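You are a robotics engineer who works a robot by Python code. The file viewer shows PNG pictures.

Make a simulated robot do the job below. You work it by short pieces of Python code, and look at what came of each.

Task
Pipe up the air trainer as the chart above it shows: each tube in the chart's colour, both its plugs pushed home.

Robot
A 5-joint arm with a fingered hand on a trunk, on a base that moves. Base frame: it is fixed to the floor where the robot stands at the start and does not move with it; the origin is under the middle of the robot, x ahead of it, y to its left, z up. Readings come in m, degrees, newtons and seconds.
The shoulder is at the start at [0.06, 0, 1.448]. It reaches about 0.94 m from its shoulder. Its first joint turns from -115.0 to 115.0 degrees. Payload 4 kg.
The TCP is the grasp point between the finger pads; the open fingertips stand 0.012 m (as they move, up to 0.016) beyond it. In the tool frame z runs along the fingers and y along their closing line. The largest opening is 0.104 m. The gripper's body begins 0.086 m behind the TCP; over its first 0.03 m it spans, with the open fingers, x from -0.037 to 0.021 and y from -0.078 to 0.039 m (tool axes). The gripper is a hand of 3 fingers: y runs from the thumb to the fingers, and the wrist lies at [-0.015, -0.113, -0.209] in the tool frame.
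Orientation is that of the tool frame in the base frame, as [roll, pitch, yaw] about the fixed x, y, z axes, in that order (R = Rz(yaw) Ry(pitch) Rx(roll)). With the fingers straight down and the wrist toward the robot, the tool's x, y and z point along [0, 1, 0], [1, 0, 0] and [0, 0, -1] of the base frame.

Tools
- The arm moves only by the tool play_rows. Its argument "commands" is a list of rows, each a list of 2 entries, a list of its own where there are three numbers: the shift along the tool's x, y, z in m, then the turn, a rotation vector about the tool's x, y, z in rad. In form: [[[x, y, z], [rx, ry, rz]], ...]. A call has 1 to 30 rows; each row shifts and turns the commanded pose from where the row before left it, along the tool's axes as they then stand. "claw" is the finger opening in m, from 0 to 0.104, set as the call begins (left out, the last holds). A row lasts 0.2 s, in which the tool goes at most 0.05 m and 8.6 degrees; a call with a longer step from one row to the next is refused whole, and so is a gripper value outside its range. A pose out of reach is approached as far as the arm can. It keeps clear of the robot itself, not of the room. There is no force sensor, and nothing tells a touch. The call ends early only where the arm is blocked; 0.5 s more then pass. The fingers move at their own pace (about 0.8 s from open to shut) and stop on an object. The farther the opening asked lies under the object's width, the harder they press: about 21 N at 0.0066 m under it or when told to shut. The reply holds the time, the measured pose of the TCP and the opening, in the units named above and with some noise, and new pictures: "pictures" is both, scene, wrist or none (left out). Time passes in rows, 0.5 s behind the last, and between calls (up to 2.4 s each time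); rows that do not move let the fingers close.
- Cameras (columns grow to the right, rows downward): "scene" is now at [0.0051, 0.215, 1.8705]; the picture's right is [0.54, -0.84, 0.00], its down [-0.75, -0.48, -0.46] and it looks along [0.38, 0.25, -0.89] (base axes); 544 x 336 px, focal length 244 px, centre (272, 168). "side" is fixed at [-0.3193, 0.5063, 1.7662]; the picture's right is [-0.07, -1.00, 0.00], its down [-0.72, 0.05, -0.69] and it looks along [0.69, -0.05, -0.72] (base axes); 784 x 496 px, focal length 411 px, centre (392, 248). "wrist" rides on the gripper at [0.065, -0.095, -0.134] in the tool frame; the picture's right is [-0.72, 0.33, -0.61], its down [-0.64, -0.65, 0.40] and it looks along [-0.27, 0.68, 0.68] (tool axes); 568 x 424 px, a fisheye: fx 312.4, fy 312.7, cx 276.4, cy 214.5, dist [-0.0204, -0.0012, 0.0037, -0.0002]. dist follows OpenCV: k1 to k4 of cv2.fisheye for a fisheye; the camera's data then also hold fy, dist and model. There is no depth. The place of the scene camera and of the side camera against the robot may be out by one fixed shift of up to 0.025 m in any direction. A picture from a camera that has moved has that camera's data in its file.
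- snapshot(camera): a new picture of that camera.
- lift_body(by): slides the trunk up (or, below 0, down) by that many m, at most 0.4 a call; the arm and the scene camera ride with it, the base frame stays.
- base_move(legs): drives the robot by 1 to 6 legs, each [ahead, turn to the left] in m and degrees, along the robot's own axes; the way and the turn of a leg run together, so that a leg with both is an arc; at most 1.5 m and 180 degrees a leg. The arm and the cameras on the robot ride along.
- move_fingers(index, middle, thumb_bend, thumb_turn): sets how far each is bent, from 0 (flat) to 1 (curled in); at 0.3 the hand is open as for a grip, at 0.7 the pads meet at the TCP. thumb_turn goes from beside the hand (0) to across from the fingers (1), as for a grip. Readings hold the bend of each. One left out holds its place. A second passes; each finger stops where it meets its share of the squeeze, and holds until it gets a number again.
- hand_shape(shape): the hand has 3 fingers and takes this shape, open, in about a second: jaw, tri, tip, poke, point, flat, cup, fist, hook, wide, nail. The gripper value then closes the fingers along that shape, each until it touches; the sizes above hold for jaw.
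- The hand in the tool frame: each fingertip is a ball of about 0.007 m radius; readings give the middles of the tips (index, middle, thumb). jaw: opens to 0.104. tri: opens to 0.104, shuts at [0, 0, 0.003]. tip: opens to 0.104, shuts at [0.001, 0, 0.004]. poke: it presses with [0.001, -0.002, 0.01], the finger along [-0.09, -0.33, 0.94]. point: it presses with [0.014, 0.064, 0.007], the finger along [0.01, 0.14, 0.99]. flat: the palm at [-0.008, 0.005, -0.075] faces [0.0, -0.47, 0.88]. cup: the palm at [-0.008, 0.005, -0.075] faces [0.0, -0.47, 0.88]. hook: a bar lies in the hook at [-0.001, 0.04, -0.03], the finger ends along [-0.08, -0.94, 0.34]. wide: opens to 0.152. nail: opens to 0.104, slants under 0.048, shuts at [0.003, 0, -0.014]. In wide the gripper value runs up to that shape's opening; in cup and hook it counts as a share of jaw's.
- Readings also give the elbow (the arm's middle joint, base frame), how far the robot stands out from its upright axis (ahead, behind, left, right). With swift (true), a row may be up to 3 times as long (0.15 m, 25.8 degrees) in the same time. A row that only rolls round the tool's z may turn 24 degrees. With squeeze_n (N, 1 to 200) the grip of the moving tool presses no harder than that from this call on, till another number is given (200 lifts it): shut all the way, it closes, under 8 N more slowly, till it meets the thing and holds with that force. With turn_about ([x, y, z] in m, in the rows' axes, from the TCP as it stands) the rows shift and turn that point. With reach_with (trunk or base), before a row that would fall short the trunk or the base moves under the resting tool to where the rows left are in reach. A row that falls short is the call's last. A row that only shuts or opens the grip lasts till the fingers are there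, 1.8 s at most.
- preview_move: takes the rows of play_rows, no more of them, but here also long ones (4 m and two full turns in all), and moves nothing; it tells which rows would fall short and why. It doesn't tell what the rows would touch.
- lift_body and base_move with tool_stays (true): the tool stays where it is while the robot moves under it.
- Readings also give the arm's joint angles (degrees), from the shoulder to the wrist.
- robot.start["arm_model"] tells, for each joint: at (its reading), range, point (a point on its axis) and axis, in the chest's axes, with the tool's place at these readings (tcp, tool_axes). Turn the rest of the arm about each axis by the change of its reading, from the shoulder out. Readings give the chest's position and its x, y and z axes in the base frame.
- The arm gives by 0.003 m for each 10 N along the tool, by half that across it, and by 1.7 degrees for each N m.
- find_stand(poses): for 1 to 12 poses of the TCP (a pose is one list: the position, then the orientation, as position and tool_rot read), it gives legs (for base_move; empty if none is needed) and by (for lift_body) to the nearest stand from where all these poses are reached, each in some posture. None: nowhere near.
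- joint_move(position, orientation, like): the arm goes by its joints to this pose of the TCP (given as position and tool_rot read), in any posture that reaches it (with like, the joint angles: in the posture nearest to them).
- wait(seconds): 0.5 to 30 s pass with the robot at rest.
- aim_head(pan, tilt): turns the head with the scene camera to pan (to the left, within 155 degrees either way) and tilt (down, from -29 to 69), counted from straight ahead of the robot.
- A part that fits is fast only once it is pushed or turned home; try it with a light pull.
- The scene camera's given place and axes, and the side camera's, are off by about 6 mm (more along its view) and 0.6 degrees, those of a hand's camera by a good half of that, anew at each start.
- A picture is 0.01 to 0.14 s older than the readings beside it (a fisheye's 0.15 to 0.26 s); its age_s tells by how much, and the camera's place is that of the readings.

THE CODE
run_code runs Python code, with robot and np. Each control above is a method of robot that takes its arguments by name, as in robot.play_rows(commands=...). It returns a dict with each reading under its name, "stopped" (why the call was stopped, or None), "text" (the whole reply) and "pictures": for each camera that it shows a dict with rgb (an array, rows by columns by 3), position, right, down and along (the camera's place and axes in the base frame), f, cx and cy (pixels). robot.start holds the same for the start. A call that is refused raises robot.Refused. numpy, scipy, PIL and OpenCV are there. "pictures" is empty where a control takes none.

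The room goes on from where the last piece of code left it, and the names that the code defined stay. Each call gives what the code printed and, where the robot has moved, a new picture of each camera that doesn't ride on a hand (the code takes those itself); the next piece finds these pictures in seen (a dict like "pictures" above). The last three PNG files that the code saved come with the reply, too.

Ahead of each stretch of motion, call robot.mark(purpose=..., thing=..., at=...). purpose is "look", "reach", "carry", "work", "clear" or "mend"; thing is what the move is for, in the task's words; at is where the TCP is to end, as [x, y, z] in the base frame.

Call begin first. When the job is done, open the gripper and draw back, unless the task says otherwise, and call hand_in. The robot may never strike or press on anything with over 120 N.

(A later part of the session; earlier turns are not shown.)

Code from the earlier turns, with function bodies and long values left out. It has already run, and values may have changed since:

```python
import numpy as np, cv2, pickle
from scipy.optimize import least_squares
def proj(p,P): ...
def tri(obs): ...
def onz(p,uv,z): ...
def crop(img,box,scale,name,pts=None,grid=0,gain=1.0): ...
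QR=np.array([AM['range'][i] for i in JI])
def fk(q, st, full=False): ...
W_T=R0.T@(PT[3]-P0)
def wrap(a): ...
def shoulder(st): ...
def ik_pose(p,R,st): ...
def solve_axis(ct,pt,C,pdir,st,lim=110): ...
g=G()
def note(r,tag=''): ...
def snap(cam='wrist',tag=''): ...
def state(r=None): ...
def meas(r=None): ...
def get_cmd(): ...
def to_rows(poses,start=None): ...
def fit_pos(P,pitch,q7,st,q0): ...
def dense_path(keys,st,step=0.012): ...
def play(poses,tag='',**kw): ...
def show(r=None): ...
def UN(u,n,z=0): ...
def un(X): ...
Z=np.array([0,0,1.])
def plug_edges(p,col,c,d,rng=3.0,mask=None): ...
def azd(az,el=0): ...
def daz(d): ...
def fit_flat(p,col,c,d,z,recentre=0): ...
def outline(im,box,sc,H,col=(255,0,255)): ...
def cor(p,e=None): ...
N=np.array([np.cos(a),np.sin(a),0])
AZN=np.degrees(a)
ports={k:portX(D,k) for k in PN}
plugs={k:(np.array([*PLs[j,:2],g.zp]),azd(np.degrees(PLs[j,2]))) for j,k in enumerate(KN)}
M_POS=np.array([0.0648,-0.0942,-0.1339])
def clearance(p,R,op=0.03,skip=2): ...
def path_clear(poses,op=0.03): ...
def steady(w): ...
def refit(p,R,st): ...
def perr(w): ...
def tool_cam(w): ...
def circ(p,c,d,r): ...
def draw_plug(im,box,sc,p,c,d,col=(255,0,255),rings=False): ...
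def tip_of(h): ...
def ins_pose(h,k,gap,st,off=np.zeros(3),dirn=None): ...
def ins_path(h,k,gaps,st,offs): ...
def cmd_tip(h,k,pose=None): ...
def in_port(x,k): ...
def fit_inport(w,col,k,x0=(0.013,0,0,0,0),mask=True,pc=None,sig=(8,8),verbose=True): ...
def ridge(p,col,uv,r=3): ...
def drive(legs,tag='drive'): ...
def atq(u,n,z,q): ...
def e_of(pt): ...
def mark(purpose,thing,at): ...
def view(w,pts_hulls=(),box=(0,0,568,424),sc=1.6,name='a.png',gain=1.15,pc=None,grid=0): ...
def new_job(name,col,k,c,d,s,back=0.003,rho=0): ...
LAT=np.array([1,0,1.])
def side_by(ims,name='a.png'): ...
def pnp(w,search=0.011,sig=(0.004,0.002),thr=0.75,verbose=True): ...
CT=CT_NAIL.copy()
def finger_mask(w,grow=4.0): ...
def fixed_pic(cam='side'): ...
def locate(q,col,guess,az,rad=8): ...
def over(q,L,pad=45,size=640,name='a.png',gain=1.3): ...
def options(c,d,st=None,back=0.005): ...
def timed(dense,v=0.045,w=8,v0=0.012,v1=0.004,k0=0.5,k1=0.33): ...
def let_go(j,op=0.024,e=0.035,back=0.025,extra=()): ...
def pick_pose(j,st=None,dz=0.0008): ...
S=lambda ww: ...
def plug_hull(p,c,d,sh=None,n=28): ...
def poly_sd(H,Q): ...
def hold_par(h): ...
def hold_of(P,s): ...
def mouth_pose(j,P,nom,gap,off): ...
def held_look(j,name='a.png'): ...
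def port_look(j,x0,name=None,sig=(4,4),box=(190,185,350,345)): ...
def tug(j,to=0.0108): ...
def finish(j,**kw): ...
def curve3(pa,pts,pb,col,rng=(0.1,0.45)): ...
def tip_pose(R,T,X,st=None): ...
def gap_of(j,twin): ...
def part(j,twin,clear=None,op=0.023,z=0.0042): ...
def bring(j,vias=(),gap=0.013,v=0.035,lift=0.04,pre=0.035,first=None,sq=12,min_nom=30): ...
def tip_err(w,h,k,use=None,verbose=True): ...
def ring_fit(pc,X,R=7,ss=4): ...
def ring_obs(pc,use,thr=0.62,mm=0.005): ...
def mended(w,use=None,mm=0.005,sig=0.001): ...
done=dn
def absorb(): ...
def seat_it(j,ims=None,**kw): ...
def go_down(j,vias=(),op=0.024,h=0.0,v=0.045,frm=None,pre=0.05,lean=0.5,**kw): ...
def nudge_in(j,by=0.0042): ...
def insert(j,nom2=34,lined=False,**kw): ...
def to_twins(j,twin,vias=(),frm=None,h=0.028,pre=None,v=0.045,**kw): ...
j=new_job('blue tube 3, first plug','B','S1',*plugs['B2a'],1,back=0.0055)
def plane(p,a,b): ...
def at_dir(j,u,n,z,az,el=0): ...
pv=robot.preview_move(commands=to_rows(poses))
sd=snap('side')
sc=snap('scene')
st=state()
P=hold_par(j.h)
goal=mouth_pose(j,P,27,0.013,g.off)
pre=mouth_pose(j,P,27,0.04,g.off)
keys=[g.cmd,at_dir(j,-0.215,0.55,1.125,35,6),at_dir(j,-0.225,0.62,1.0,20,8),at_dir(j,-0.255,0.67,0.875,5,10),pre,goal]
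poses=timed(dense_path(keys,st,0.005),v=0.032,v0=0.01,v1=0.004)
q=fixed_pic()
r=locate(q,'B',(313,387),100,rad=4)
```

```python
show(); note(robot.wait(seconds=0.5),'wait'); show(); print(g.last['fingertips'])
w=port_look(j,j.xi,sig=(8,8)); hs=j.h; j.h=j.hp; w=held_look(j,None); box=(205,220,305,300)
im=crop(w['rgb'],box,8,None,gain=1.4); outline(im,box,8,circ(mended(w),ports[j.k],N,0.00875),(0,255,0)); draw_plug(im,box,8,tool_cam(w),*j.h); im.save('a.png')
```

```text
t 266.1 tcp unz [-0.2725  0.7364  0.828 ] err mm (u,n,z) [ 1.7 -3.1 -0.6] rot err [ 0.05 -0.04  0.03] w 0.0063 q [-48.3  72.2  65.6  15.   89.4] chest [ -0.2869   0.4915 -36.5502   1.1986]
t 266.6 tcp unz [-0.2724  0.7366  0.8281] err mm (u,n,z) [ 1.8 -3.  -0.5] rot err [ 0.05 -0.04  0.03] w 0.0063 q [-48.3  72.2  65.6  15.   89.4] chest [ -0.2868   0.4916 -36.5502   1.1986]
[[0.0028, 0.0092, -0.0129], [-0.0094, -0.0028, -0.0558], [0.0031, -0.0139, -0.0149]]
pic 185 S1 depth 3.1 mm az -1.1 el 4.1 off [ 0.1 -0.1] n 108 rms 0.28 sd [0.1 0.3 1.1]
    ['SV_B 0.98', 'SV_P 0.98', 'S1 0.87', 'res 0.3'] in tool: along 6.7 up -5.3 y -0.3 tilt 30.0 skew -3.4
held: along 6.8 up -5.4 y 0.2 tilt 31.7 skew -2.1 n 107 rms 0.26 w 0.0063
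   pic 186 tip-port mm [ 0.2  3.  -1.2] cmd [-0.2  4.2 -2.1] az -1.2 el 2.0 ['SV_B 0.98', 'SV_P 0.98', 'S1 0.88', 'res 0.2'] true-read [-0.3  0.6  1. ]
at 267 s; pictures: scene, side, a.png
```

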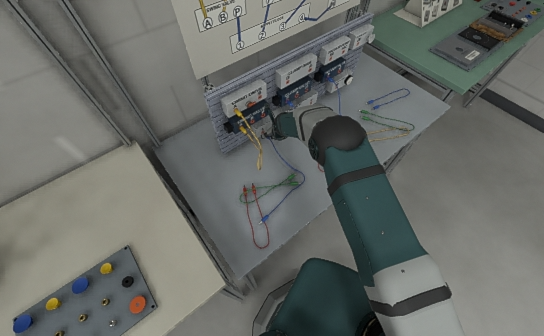

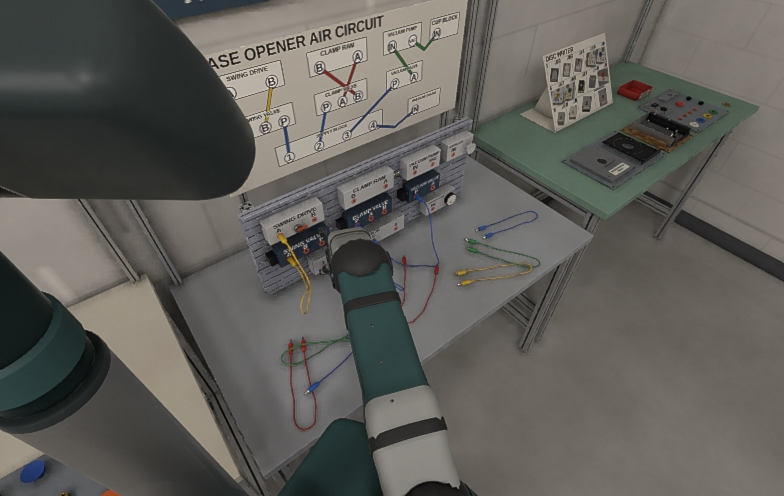

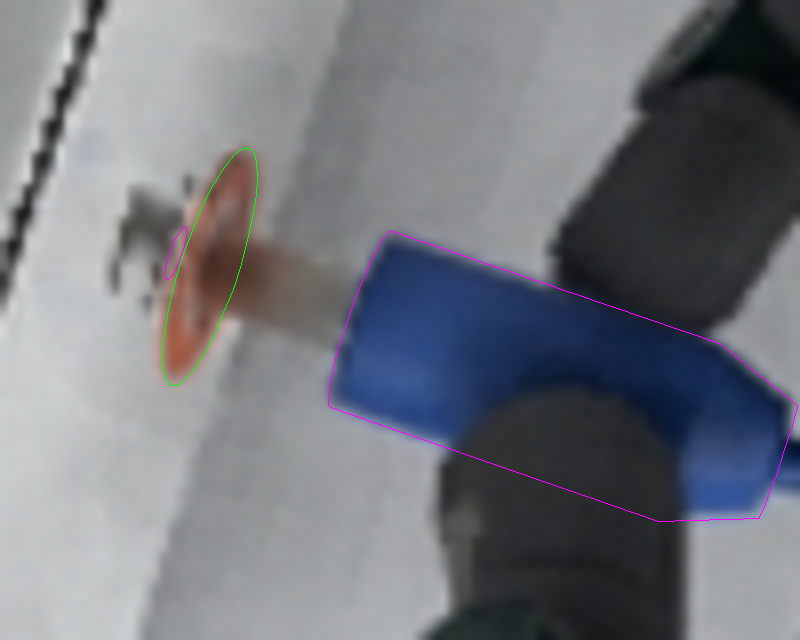

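```python
s_=open('lib29.py').read().replace("play(poses+[poses[-1]],'enter '","play(poses+[poses[-1]]*2,'enter '"); open('lib40.py','w').write(s_); exec(s_)
j.h=hs; seat_it(j)
q=fixed_pic(); r=locate(q,'B',(313,387),100,rad=4); plugs['B2b']=r; over(q,[r],pad=80,name='b.png')
```

```text
off [-0.4  0.  -0.8]
   behind cmd 3.5 mm, w 0.0055
pic 187 S1 depth 13.1 mm az 0.6 el 14.3 off [ 0.1 -0.2] n 75 rms 0.55 sd [0.1 0.6 0.9]
    ['SV_P 0.97', 'S1 0.64', 'res 1.7'] in tool: along -1.8 up -7.7 y 1.5 tilt 22.1 skew -11.5
side 188 8 ports; shift unz mm [ 2.5 -2.7  0.2] turn deg [0.01 0.   0.04] res 0.04
   B [-0.4809  0.4781  0.7868] az 94.6 rms 0.31 n 36
at 270 s; pictures: scene, side, a.png, b.png
```

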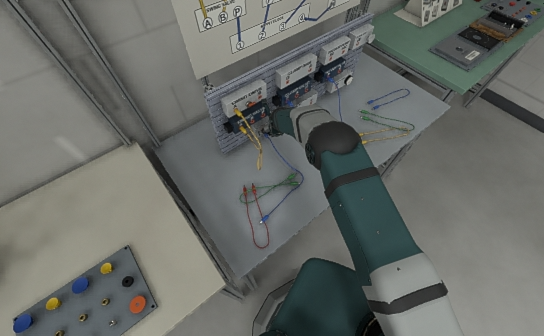

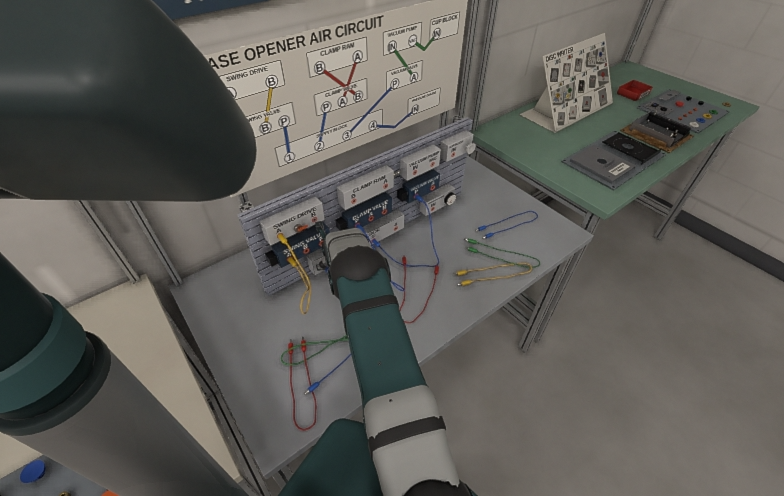

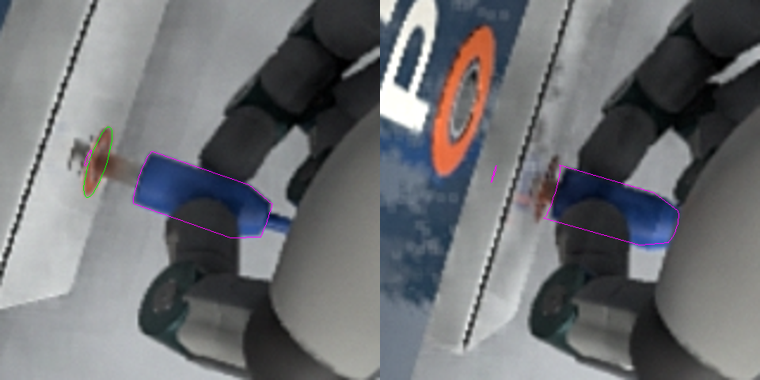

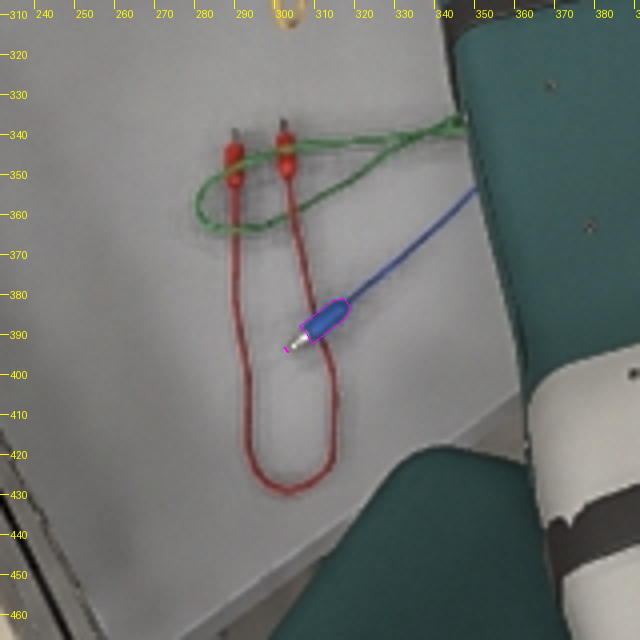

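```python
w=steady(snap()); pc=mended(w,use=['SV_P','SV_B','CV_A','CV_B','S4']); print(pc['seen']); show(); print(g.last['fingertips'])
box=(225,230,325,300); ims=[]
for ww,k in ((w,'S1'),(g.pics[133],'S3')):
    im=crop(ww['rgb'],box,8,None,gain=1.9)
    if k=='S1': outline(im,box,8,circ(pc,ports[k],N,0.00875),(0,255,0))
    ims.append(im)
side_by(ims)
x,_,E=fit_inport(w,'B','S1',(0.012,0,0,0,0),pc=pc,sig=(0.7,0.7))
```

```text
['SV_P 0.97', 'res 0.0']
t 269.7 tcp unz [-0.272   0.7556  0.8293] err mm (u,n,z) [ 1.7 -3.5 -1.5] rot err [-0.1  -0.09  0.05] w 0.0055 q [-48.8  75.   58.3  20.5  91.1] chest [ -0.2871   0.4909 -36.5422   1.1992]
[[0.0035, 0.0106, -0.0132], [-0.0094, -0.0024, -0.0592], [0.0024, -0.0125, -0.0152]]
pic 189 S1 depth 13.1 mm az -0.0 el 0.4 off [  0.7 -11.5] n 70 rms 0.42 sd [0.1 0.4 0.9]
at 270 s; pictures: a.png
```

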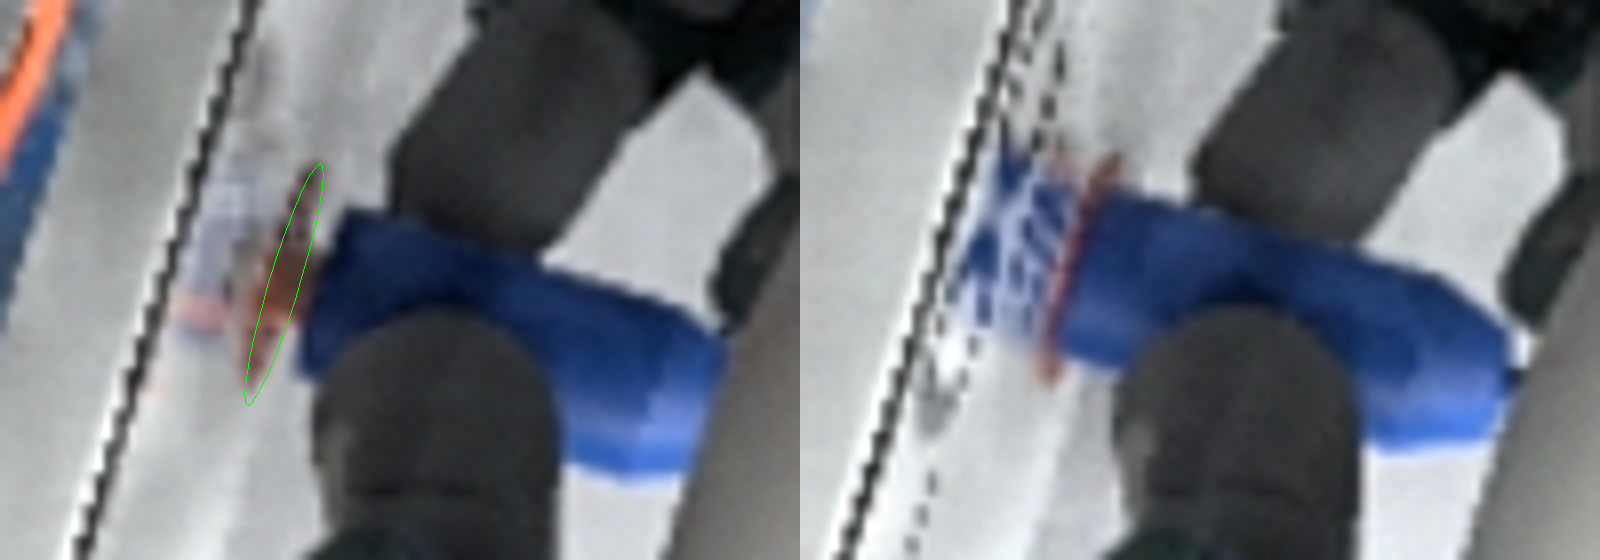

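```python
src='''
def retake(j,depth,P=(0.0065,-0.0028,0,35,-2),op=0.019):
    st=state(); j.h=hold_of(P,j.s); goal=ins_pose(j.h,j.k,-depth,st,UN(*j.off)); mark('mend','take '+j.name+' anew for the push',goal[0])
    first=refit(g.cmd[0]-0.003*N,g.cmd[1],st); play([first,first,refit((first[0]+goal[0])/2,goal[1],st),goal,goal,goal],'retake '+j.k,claw=op,pictures='none')
    return port_look(j,(depth,0,0,0,0),'a.png',sig=(2,2))
def gap_view(j,w=None,sc=6):
    w=w or j.w; uv=proj(mended(w),ports[j.k]); box=(int(uv[0])-22,int(uv[1])-26,int(uv[0])+58,int(uv[1])+38)
    return crop(w['rgb'],box,sc,None,gain=1.9)
'''
open('lib41.py','w').write(src); exec(src)
j.off=np.array([-0.0006,0,-0.001]); w=retake(j,0.011); side_by([j.im,gap_view(j,sc=7.5)]); show()
```

```text
pic 190 S1 depth 11.5 mm az -1.5 el 0.4 off [-0.1  0.1] n 114 rms 0.23 sd [0.1 0.2 0.9]
    ['SV_P 0.99', 'S1 0.75', 'res 0.7'] in tool: along 7.1 up -5.6 y -0.5 tilt 34.0 skew -1.0
t 271.0 tcp unz [-0.2724  0.7466  0.8288] err mm (u,n,z) [ 2.6 -0.4  0.2] rot err [ 0.01  0.02 -0.01] w 0.0199 q [-48.5  73.   63.9  15.1  90.3] chest [ -0.2855   0.4915 -36.5468   1.1997]
at 271 s; pictures: scene, side, a.png
```

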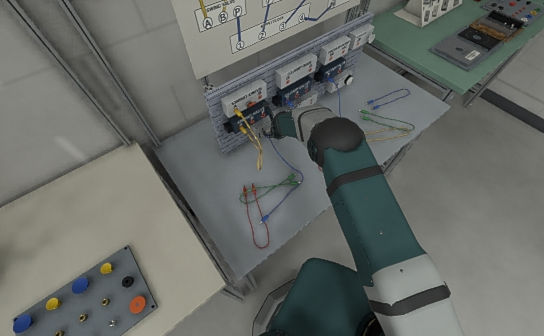

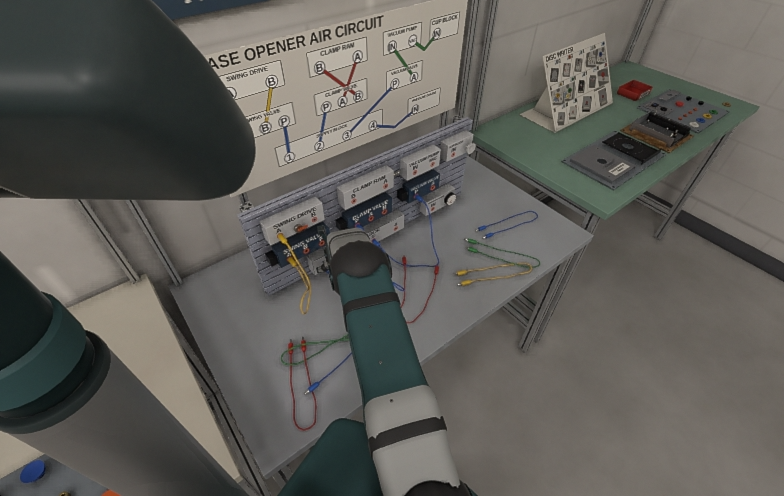

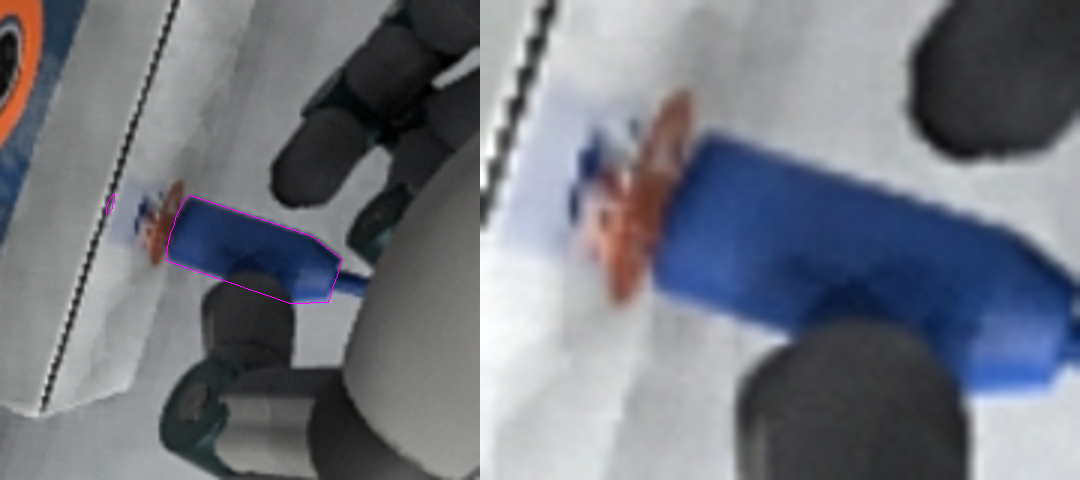

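```python
src='''
def retake_shut(j,want=(0.0065,-0.002),to=0.0225):
    st=state(); ct,dt=j.hp; dl=ct-(CT+want[0]*dt+want[1]*e_of(dt)); goal=refit(g.cmd[0]+g.cmd[1]@dl,g.cmd[1],st); print('shift',np.round(1e3*un(goal[0]-g.cmd[0]),1))
    mark('work','push '+j.name+' home in '+j.k,goal[0]+0.003*N)
    play([goal,goal],'centre '+j.k,pictures='none'); play([goal],'shut '+j.k,claw=0.0,squeeze_n=21,pictures='none'); play([goal]*2,'shut '+j.k,pictures='none')
    return port_look(j,j.xi,sig=(2,2))
def press_home(j,to=0.0235,min_nom=34):
    st=state(); P=hold_par(j.hp); c,d=in_port(j.xi,j.k); p,R=g.cmd
    j.off=np.clip(un(p+R@j.hp[0]-c)*LAT,-0.005,0.005); P[3]=np.clip(P[3],min_nom,50); P[4]=np.clip(P[4],-3.5,2); j.h=hold_of(P,j.s); d0=max(cmd_tip(j.h,j.k)[1],j.xi[0])
    j.off=j.off-0.0007*un(R@e_of(j.h[1]))*LAT
    mark('work','push '+j.name+' home in '+j.k,ins_pose(j.h,j.k,-0.014,st)[0]); n=int(np.ceil((to-d0)/0.0023))
    gaps=([-d0]*3 if j.xi[0]<0.006 else [])+list(-np.linspace(d0,to,n+1)[1:])+[-to]*2; poses=ins_path(j.h,j.k,gaps,st,[j.off]*len(gaps)); print('off',np.round(j.off*1e3,1))
    play(poses,'push '+j.k,claw=0.0,squeeze_n=21,pictures='none'); print('   behind cmd %.1f mm, w %.4f'%(-1e3*(meas()[0]-g.cmd[0])@N,g.last['grip_width']))
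    return port_look(j,(0.0135,0,0,0,0),sig=(2,2))
def seat_it(j,ims=None,**kw):
    ims=[i.resize((384,384)) for i in (ims or [j.im])[-2:]]; press_home(j,**kw); ims.append(gap_view(j))
    if j.xi[0]>0.0135 and j.n>30:
        tug(j); ims.append(gap_view(j))
        if j.xi[0]>0.0134: done[j.k]=j.col; print('HOME',j.k)
    side_by(ims); return j.k in done
'''
open('lib42.py','w').write(src); exec(src)
w=retake_shut(j); print(g.last['grip_width'],g.last['fingertips']); seat_it(j)
```

```text
shift [-2.2  0.7 -2.8]
pic 191 S1 depth 11.7 mm az -1.5 el 3.1 off [-0.1 -0.1] n 110 rms 0.26 sd [0.1 0.3 1.4]
    ['SV_B 0.98', 'SV_P 0.98', 'S1 0.80', 'res 0.6'] in tool: along 6.9 up -2.7 y 0.4 tilt 31.6 skew -2.5
0.0068 [[0.0037, 0.0096, -0.0139], [-0.0081, -0.0037, -0.0568], [0.0027, -0.0122, -0.0149]]
off [-1.9  0.  -3.3]
   behind cmd 6.8 mm, w 0.0075
pic 192 S1 depth 14.2 mm az -0.9 el 5.8 off [ 0.1 -0.3] n 111 rms 0.31 sd [0.1 0.3 1.2]
    ['SV_P 0.99', 'S1 0.77', 'res 0.6'] in tool: along 4.1 up -2.5 y 1.0 tilt 28.8 skew -5.2
   ahead of cmd 1.8 mm, w 0.0062
pic 193 S1 depth 14.1 mm az -2.8 el 5.5 off [-0.3 -0.4] n 107 rms 0.31 sd [0.1 0.3 1.5]
    ['SV_B 0.99', 'SV_P 0.99', 'S1 0.80', 'res 0.3'] in tool: along 7.6 up -2.8 y 1.0 tilt 28.0 skew -3.0
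HOME S1
at 277 s; pictures: scene, side, a.png
```

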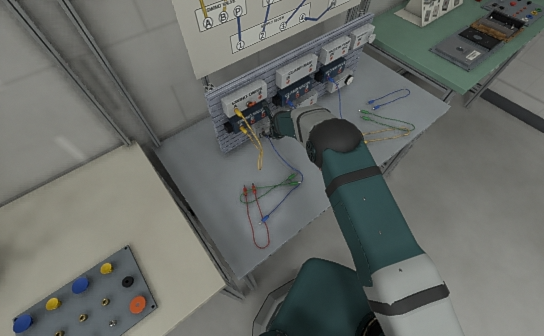

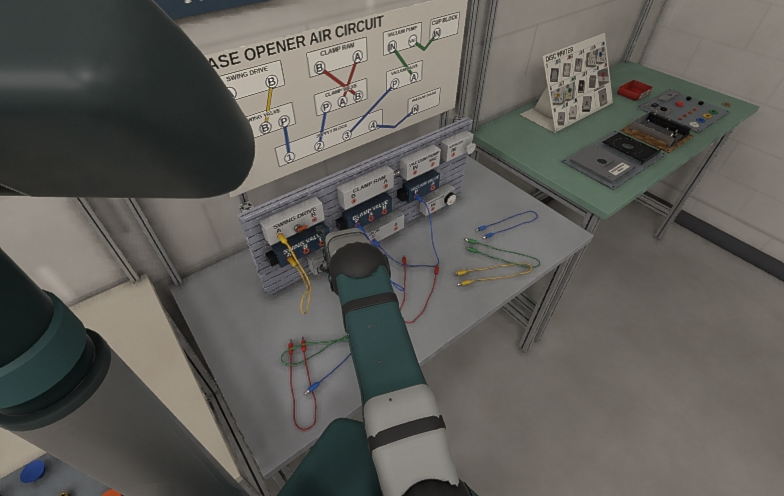

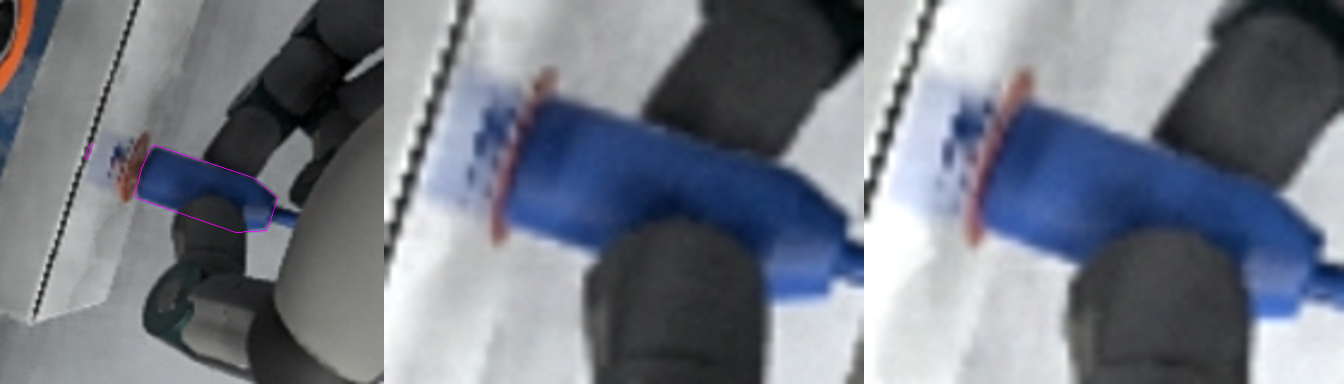

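```python
seenb=[]
for t,r,c in g.log:
    if 'robot x, y, heading' in r:
        b=r['robot x, y, heading']; x=(np.round(un(np.array([b[0],b[1],0]))[:2],2).tolist(),round(wrap(b[2]-AZN)))
        if not seenb or seenb[-1]!=x: seenb.append(x)
print(seenb); print([(p['id'],p['cam'],p['tag']) for p in g.pics[:8]])
p0=[p for p in g.pics if p['cam']=='scene'][0]; p1=[p for p in g.pics if p['cam']=='side'][0]
side_by([crop(p0['rgb'],(0,0,544,336),1.5,None,gain=1.4),crop(p1['rgb'],(200,160,704,496),1.5,None,gain=1.5)])
```

```text
[([0.0, -0.0], -34), ([-0.56, 0.04], -70), ([-0.45, 0.08], -70), ([-0.57, 0.04], -70), ([-0.57, 0.04], -71), ([-0.57, 0.04], -70), ([-0.57, 0.04], -71), ([-0.57, 0.04], -70), ([-0.57, 0.04], -71), ([-0.57, 0.04], -70), ([-0.57, 0.04], -71), ([-0.57, 0.04], -70), ([-0.57, 0.04], -71), ([-0.57, 0.04], -70), ([-0.57, 0.04], -71), ([-0.57, 0.04], -70), ([-0.57, 0.04], -71), ([-0.57, 0.04], -70), ([-0.57, 0.04], -71), ([-0.57, 0.04], -70), ([-0.57, 0.04], -71), ([-0.57, 0.04], -70), ([-0.57, 0.04], -71), ([-0.57, 0.04], -70)]
[(0, 'scene', 'start'), (1, 'side', 'start'), (2, 'wrist', 'start'), (3, 'scene', 'over Y1a high'), (4, 'wrist', 'over Y1a high'), (5, 'wrist', 'over Y1a'), (6, 'scene', 'over Y1a'), (7, 'side', 'over Y1a')]
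at 277 s; pictures: a.png
```

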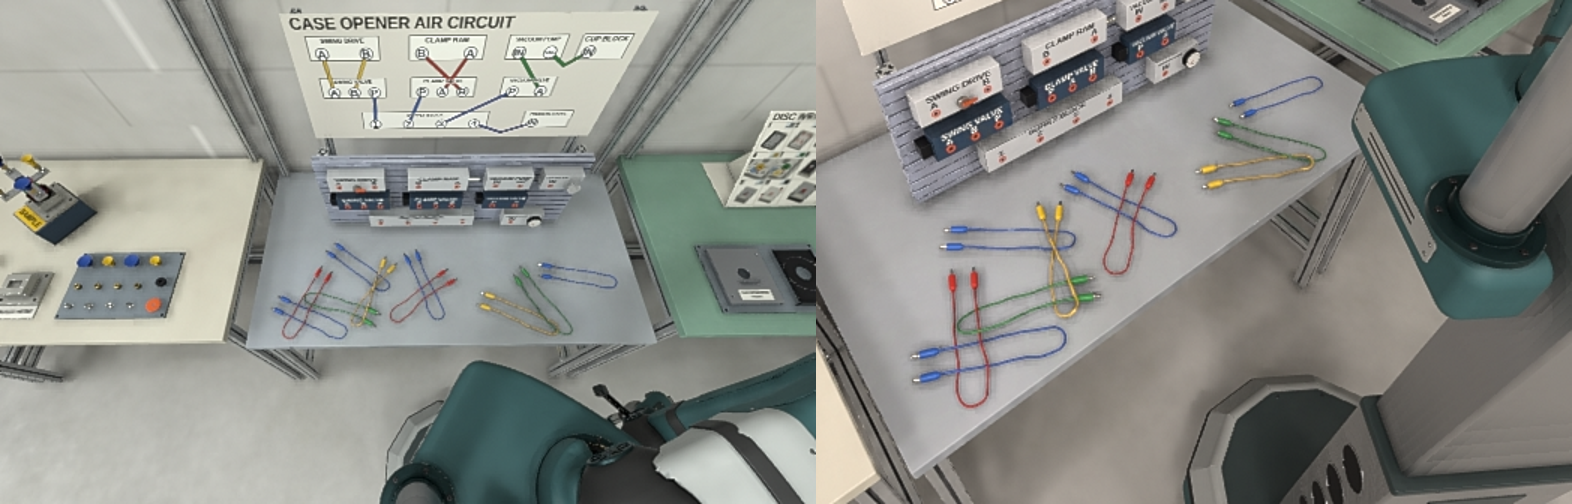

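```python
src='''
def arc(s,L,t):
    s=s.copy(); a=np.radians(s[2]+t/2); c=L if abs(t)<1e-6 else L*np.sin(np.radians(t)/2)/(np.radians(t)/2); s[:2]+=c*np.array([np.cos(a),np.sin(a)]); s[2]+=t; return s
def after(legs):
    s=state()
    for L,t in legs: s=arc(s,L,t)
    return s
def where(s): return 'base %s heading %.0f shoulder %s'%(np.round(un(np.array([s[0],s[1],0]))[:2],3),wrap(s[2]-AZN),np.round(un(shoulder(s))[:2],3))
def self_ok(q):
    st=state(); mid=ik_pose(*g.cmd,st)[0]; P=[fk(mid+(q-mid)*f,st) for f in np.linspace(0,1,21)[1:]]
    return robot.preview_move(commands=to_rows(P))['text'].split('fingertips')[0][:260]
def port_opts(k,s,s_,th=34):
    try:
        h=hold_of([0.0055,-0.004,0,th,0],s); L=solve_axis(tip_of(h),h[1],ports[k]+0.022*N,N,s_); rho,p,R,q=L[0]; p2=p-0.008*N
        print('  ',k,'s',s,'rho %.0f'%rho,np.round(q),np.array(clearance(p2,R,0.012)),'cam',np.round(un(p2+R@M_POS),3),'wrist',np.round(un(p2+R@W_T),3))
    except Exception as e: print('  ',k,'out of reach')
'''
open('lib43.py','w').write(src); exec(src)
c,d=plugs['B2b']
for legs in ([[0.14,-20],[0.22,0],[0.06,50]],[[0.14,-20],[0.22,0],[0.06,70]],[[0.14,-20],[0.17,0],[0.06,60]],[[0.36,0],[0,40]]):
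    s_=after(legs); print(legs,where(s_)); options(c,d,s_); port_opts('SV_P',1,s_)
    jj=new_job('x','B','SV_P',c,d,1,back=0.008); print(self_ok(pick_pose(jj,s_)[2]))
```

```text
[[0.14, -20], [0.22, 0], [0.06, 50]] base [-0.158  0.083] heading -40 shoulder [-0.119  0.128]
  s 1 tilt 35.0 [-82.  67. 118. -54.  49.] [0.005 7.    0.222 4.   ]
   SV_P s 1 rho 48 [-52.  49.  97.   7. 125.] [ 0.125  6.     0.01  19.   ] cam [-0.224  0.73   1.096] wrist [-0.223  0.621  1.122]
every row is in reach

[[0.14, -20], [0.22, 0], [0.06, 70]] base [-0.165  0.09 ] heading -20 shoulder [-0.144  0.147]
  s 1 tilt 34.0 [-61.  67. 123. -58.  48.] [0.005 7.    0.222 4.   ]
   SV_P s 1 rho 47 [-30.  46. 102.   5. 123.] [ 0.125  6.     0.01  19.   ] cam [-0.227  0.73   1.096] wrist [-0.227  0.621  1.123]
every row is in reach

[[0.14, -20], [0.17, 0], [0.06, 60]] base [-0.211  0.087] heading -30 shoulder [-0.181  0.139]
  s 1 tilt 28.6 [-67.  65. 126. -56.  42.] [0.006 3.    0.222 4.   ]
   SV_P s 1 rho 45 [-36.  47. 101.   6. 119.] [ 0.127  6.     0.01  19.   ] cam [-0.232  0.73   1.097] wrist [-0.233  0.621  1.124]
every row is in reach

[[0.36, 0], [0, 40]] base [-0.229  0.157] heading -30 shoulder [-0.199  0.209]
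  s 1 tilt 33.9 [-71.  70. 134. -73.  48.] [0.005 7.    0.222 4.   ]
   SV_P s 1 rho 45 [-35.  40. 117.  -3. 118.] [ 0.127  6.     0.01  19.   ] cam [-0.234  0.73   1.098] wrist [-0.235  0.621  1.124]
would fall short: row 20 (row 20: the arm would meet the robot's body; short by 0.014 m and 2.0 degrees; the last pose is in reach with the trunk moved by 0.05 m; with reach_with the robot looks for a place from which the rows are in reach)
at 277 s; pictures: scene, side
```

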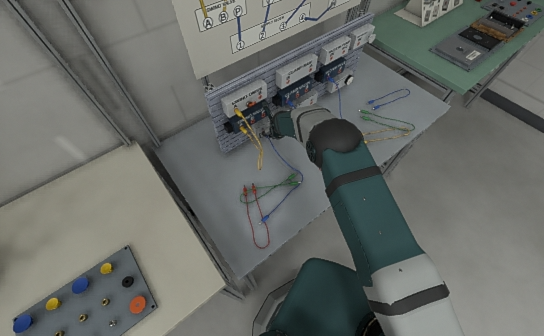

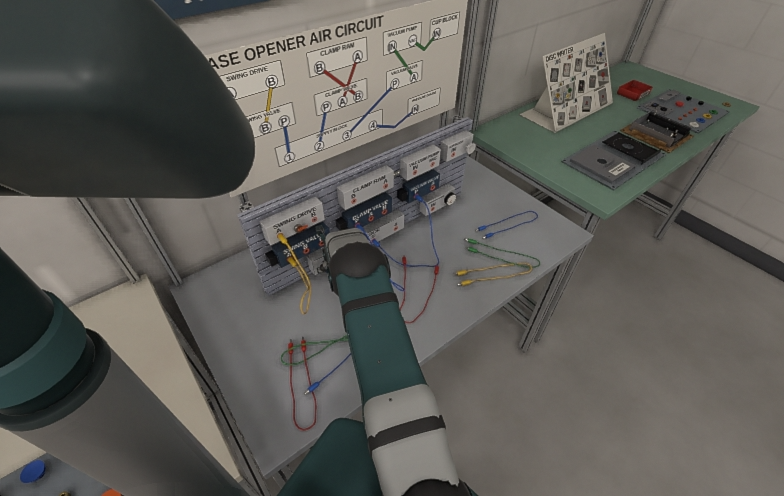

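```python
jp=j; legs=[[0.14,-20],[0.22,0],[0.05,55]]; s2=after(legs); print(where(s2))
j=new_job('blue tube 3, second plug','B','SV_P',*plugs['B2b'],1,back=0.008); p,R,qg=pick_pose(j,s2); st=state()
qh=fit_pos(UN(-0.33,0.50,0.98),qg[1]+qg[2]+qg[3],qg[4]+8,s2,qg); end=fk(qh,st); print(np.round(qh),un(end[0])); q0=ik_pose(*g.cmd,st)[0]
for L in ([[0.14,-20]],[[0.14,-20],[0.22,0]],[[0.14,-20],[0.22,0],[0.025,27]]): print(un(fk(qh,after(L))[0]))
```

```text
base [-0.168  0.08 ] heading -35 shoulder [-0.134  0.129]
[-58.  24. 150. -42.  55.] [-0.4601  0.4725  0.98  ]
[-0.18    0.4326  0.98  ]
[0.04   0.4315 0.98  ]
[-0.1327  0.5105  0.98  ]
at 277 s; pictures: none, as the robot has not moved
```

```python
qh=fit_pos(UN(-0.255,0.525,0.975),qg[1]+qg[2]+qg[3],qg[4]+15,s2,qg); end=fk(qh,st); print(np.round(qh),un(end[0])); print(self_ok(qh))
w=let_go(jp,extra=[atq(-0.29,0.61,0.92,q0+0.4*(qh-q0)),end])
mark('reach',j.name,p); r=drive(legs); st=state()
p,R,qg=pick_pose(j); hov=refit(p+Z*0.085,R,st); q0=ik_pose(*g.cmd,st)[0]
poses=timed(dense_path([g.cmd,atq(-0.38,0.49,0.92,q0+0.7*(qg-q0)),hov],st,0.005),v1=0.006); print(len(poses),path_clear(poses))
play(poses+[poses[-1]]*3,'over '+j.name,claw=0.023,pictures='none')
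w=steady(snap(tag='after drive')); pc=mended(w,mm=0.012,sig=0.005); print(pc['seen'],np.round(1e3*un(pc['shift']),1)); view(w,[plugs['B2b']],pc=pc,sc=1.8,gain=1.25)
```

```text
[-47.  26. 151. -45.  62.] [-0.3843  0.4499  0.975 ]
would fall short: row 20 (row 20: joint 3 at its end (1 is at the shoulder); short by 0.022 m and 2.0 degrees; the last pose is in reach with the trunk moved by 0.1 m; with reach_with the robot looks for a place from which the rows are in reach)

JOINT RANGE [-48.8273  25.9307  61.7779 -44.7311  62.2039] [-45.2835  73.8032 150.8234  17.889   90.3529]
let go 15 min clearance table 0.034 panel 0.007
base [-0.1694  0.0822] -35.251437672209846 shoulder [-0.1348  0.1312  1.2   ] tcp [-0.2567  0.5477  0.9699]
11 min clearance table 0.089 panel 0.176
['CR_B 0.99', 'CR_A 0.98', 'SV_B 0.98', 'SV_P 0.98', 'CV_A 0.97', 'CV_B 0.97', 'res 0.2'] [ 0.5 -0.9  0.7]
at 287 s; pictures: scene, side, a.png
```

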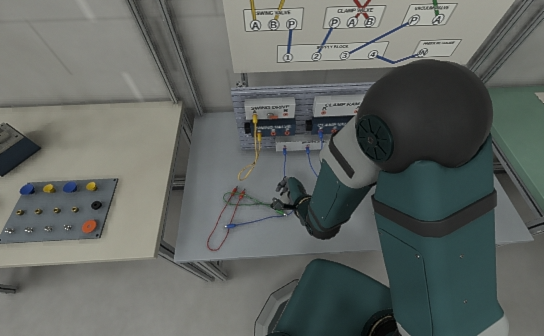

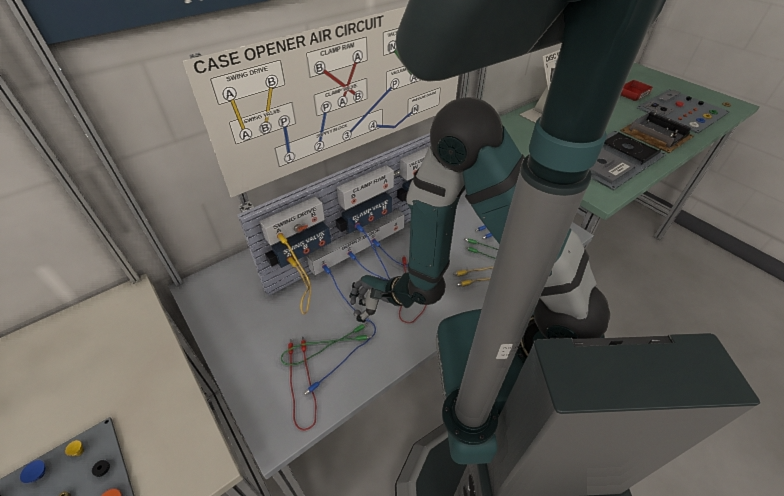

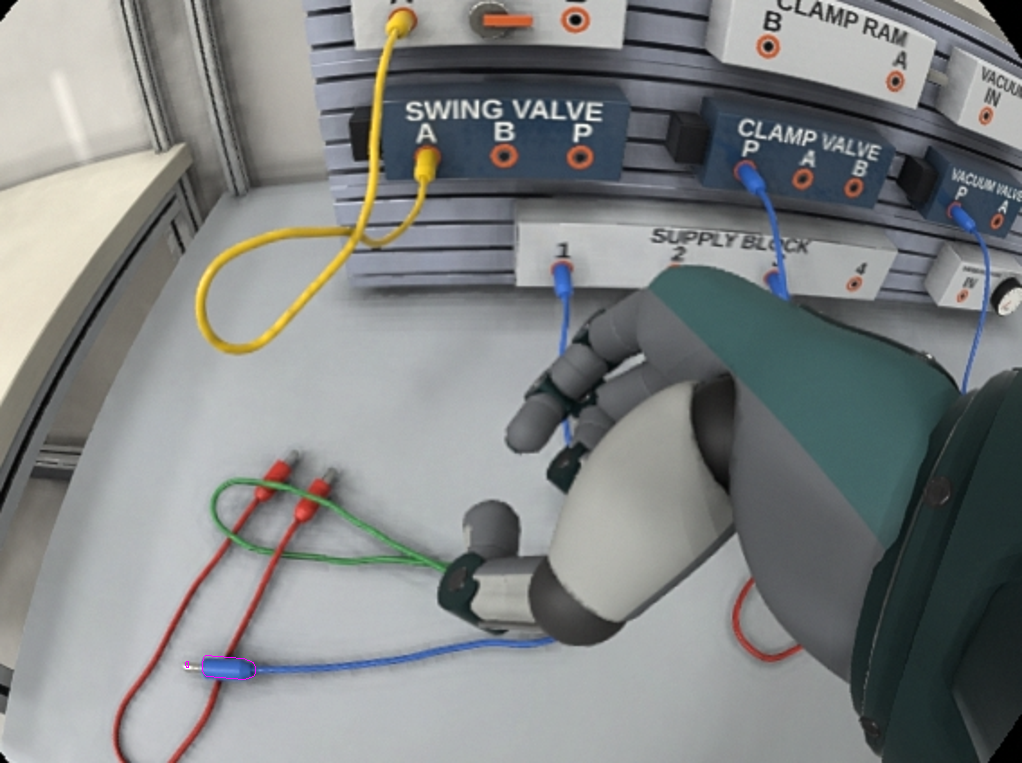

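```python
print(g.last['text']); print([(t,r['clock'],r['joint angles']) for t,r,c in g.log[-4:]]); print(QR)
g.cmd=get_cmd(); show(); print(ik_pose(*g.cmd,state()))
```

```text
clock: 286.6
position: [0.2447, 0.5564, 0.9386]
tool_rot: [-173.7, -38.2, 99.5]
grip_width: 0.0236
shape: nail
bend: [0.72, 0.93, 0.5, 1.0]
fingertips: [[0.0019, 0.0189, -0.0136], [-0.0091, -0.0042, -0.0468], [0.0017, -0.0193, -0.0148]]
joint angles: [-57.0, 34.6, 0.0, 145.9, 0.0, -48.0, 57.0]
elbow: [0.1607, 0.3696, 1.4588]
out of reach, approached as far as the arm can: row 4 (row 4: the arm would meet the robot's body; short by 0.031 m and 6.0 degrees)
joints allow a turn about the tool's z of: [0.0, 0.0]
trunk travel left (down, up): [-0.712, 0.278]
robot x, y, heading: [-0.022, 0.187, -1.6]
stands out: [0.328, 0.286, 0.39, 0.326]
chest position: [-0.0256, 0.1863, 1.2]
chest axes: [[0.9997, -0.0258, 0.0], [0.0258, 0.9997, 0.0001], [0.0, -0.0001, 1.0]]
head pan, tilt: [31.8, 59.5]
[('tug S1', 276.6, [-48.8, 73.6, 0.0, 62.5, 0.0, 16.9, 90.4]), ('off S1', 280.2, [-46.5, 27.9, 0.0, 146.8, 0.0, -41.7, 63.6]), ('drive', 285.3, [-46.6, 27.9, 0.0, 146.8, 0.0, -41.6, 63.7]), ('over blue tube 3, second plug', 286.6, [-57.0, 34.6, 0.0, 145.9, 0.0, -48.0, 57.0])]
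[[-112.  112.]
 [ -18.  155.]
 [   2.  147.]
 [-115.  115.]
 [-172.  172.]]
t 286.6 tcp unz [-0.3263  0.5128  0.9386] err mm (u,n,z) [ 1.9 -2.6 -3.3] rot err [ 0.08 -0.01  0.12] w 0.0236 q [-57.   34.6 145.9 -48.   57. ] chest [-0.0256  0.1863 -1.4783  1.2   ]
(array([-56.9998,  33.9894, 145.7478, -47.1518,  56.9772]), np.float64(-0.0024995154513794944))
at 287 s; pictures: scene, side
```

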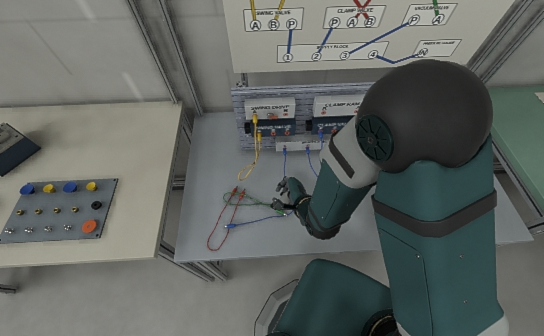

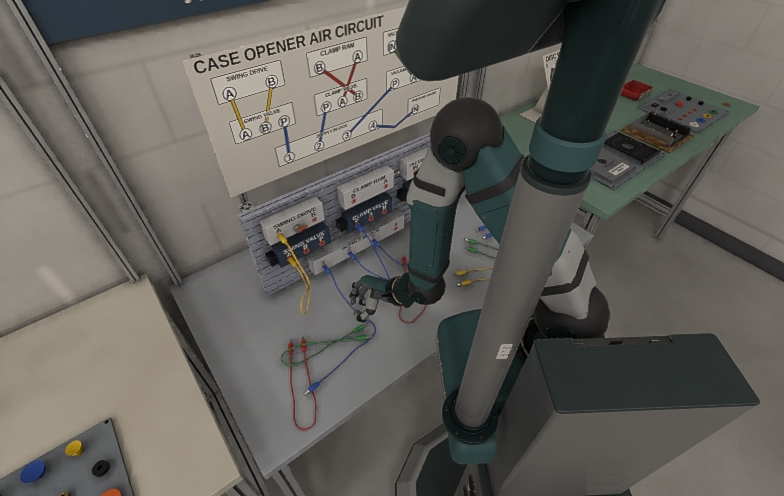

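```python
src='''
def pv(poses):
    out=[]
    for i in range(0,len(poses),29):
        P=([poses[i-1]] if i else [])+poses[i:i+29]; t=robot.preview_move(commands=to_rows(P))['text'].split('fingertips')[0].strip()
        if not t.startswith('every row'): out.append('%d: %s'%(i,t[:200]))
    return out
def play(poses,tag='',check=True,**kw):
    if check and len(poses)>6:
        bad=pv(poses)
        if bad: raise RuntimeError('preview: %s'%bad)
    rows=to_rows(poses); r=None
    for i in range(0,len(rows),30):
        r=robot.play_rows(commands=rows[i:i+30],**kw); g.cmd=poses[min(i+30,len(rows))-1]; note(r,tag)
        if r.get('stopped') or 'out of reach' in r['text']:
            g.cmd=get_cmd(); raise RuntimeError([l for l in r['text'].splitlines() if 'reach' in l or 'stop' in l or 'block' in l] or r.get('stopped'))
    return r
'''
open('lib44.py','w').write(src); exec(src)
st=state(); r=fit_flat(pc,'B',*plugs['B2b'],g.zp+0.002); print(un(r[0]),daz(r[1]),r[3]); r=fit_flat(pc,'B',*plugs['B2b'],g.zp); print(un(r[0]),daz(r[1]),r[3])
for uv in ((129,361),(119,383),(140,340),(112,400)): print(uv,un(onz(pc,ridge(pc,'R',uv),0.7825)))
p,R,qg=pick_pose(j); q0=ik_pose(*g.cmd,st)[0]; print(np.round(qg))
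for name,V,h in (('a',[(-0.37,0.535,0.87,0.5)],0.06),('b',[(-0.36,0.55,0.87,0.4),(-0.45,0.51,0.83,0.9)],0.04),('c',[(-0.36,0.55,0.85,0.3),(-0.45,0.51,0.81,0.9)],0.03)):
    keys=[g.cmd]+[atq(u,n,z,q0+f*(qg-q0)) for u,n,z,f in V]+[refit(p+Z*h,R,st)]; poses=timed(dense_path(keys,st,0.005),v1=0.006); print(name,len(poses),pv(poses))
crop(w['rgb'],(80,330,180,410),8,'a.png',gain=1.3,grid=10)
```

```text
[-0.4807  0.4764  0.7888] 97.25784819680516 0.24172573803751812
[-0.4817  0.4767  0.7868] 97.28864423733582 0.21855497394416087
(129, 361) [-0.4803  0.4919  0.7825]
(119, 383) [-0.4873  0.4633  0.7825]
(140, 340) [-0.4716  0.5166  0.7825]
(112, 400) [-0.4933  0.4431  0.7825]
[-76.  67. 120. -55.  47.]
a 10 []
b 10 []
c 11 []
at 287 s; pictures: scene, side, a.png
```

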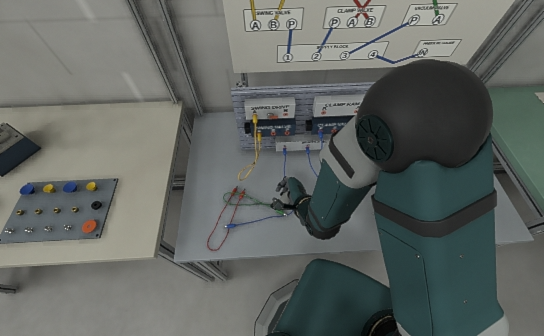

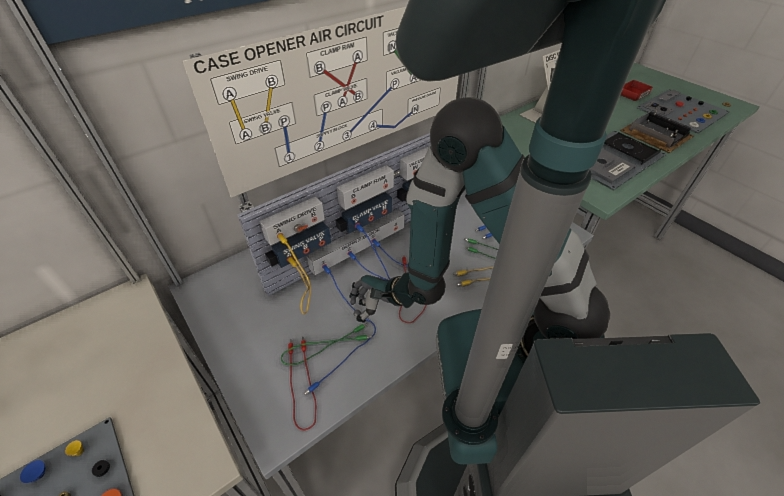

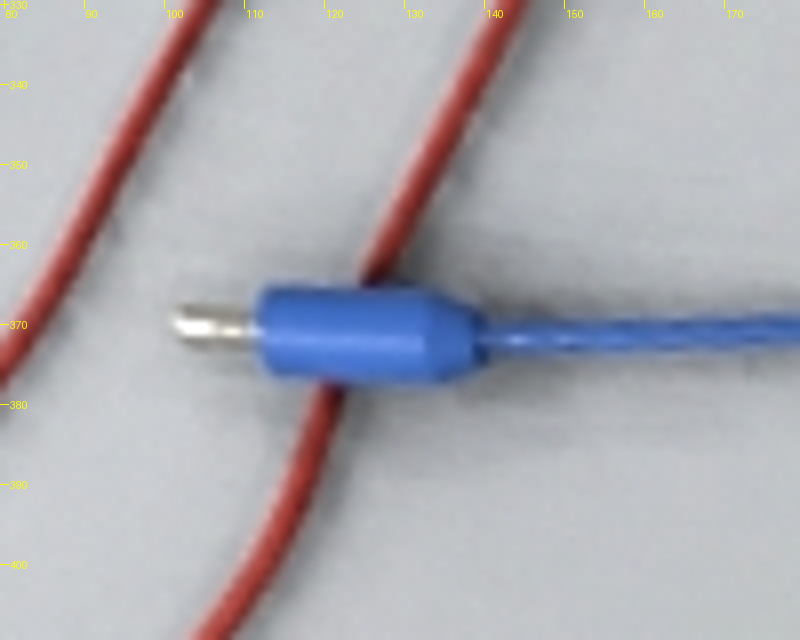

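```python
src='''
def fit_free(pics,col,c,d,el=0,sz=0.004):
    x=np.array([*c,daz(d),el]); x0=x.copy(); mk=lambda x:(x[:3],azd(x[3],x[4]))
    for rng in(4,2.5,1.5,1.5):
        Es=[plug_edges(p,col,*mk(x),rng,finger_mask(p) if p['cam']=='wrist' else None) for p in pics]
        f=lambda x:np.r_[np.concatenate([poly_sd(plug_hull(p,*mk(x)),E)/0.5 for p,E in zip(pics,Es) if len(E)>3]),(x-x0)/[0.005,0.005,sz,8,12]]
        so=least_squares(f,x,x_scale=[1e-3]*3+[3,3],loss='soft_l1'); x=so.x
    print('free fit',un(x[:3]),'az %.1f el %.1f'%tuple(x[3:]),[len(E) for E in Es],'rms %.2f'%np.sqrt(np.mean(np.minimum(f(x)[:-5]*.5,1)**2)),'sd',np.round(np.sqrt(np.diag(np.linalg.inv(so.jac.T@so.jac)))*[1e3,1e3,1e3,1,1],1))
    return mk(x)
'''
open('lib45.py','w').write(src); exec(src)
pc1=pc; keys=[g.cmd,atq(-0.37,0.535,0.87,q0+0.5*(qg-q0)),refit(p+Z*0.07+UN(0.012,-0.004),R,st)]; poses=timed(dense_path(keys,st,0.005),v1=0.006)
mark('reach',j.name,p); play(poses+[poses[-1]]*3,'over '+j.name,claw=0.022,pictures='none')
w=steady(snap(tag='over B2b')); pc=mended(w); print(perr(w),pc['seen'],np.round(1e3*un(pc['shift']),1))
q=fixed_pic(); c,d=fit_free([pc1,pc,q],'B',UN(-0.48,0.4763,0.790),azd(97),5)
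view(w,[(c,d)],pc=pc,sc=1.8,gain=1.25)
```

```text
pic 197 off cmd mm [-0.2 -1.  -1.1] deg [ 0.21 -0.01  0.23] ['SV_B 0.98', 'SV_P 0.97', 'res 0.0'] [ 0.9 -0.9  0.2]
side 198 6 ports; shift unz mm [ 2.5 -2.4  0.2] turn deg [ 0.   -0.    0.04] res 0.04
free fit [-0.4779  0.4756  0.7954] az 93.7 el -4.5 [73, 56, 36] rms 0.48 sd [0.1 0.2 0.4 0.7 1.9]
at 289 s; pictures: scene, side, a.png
```

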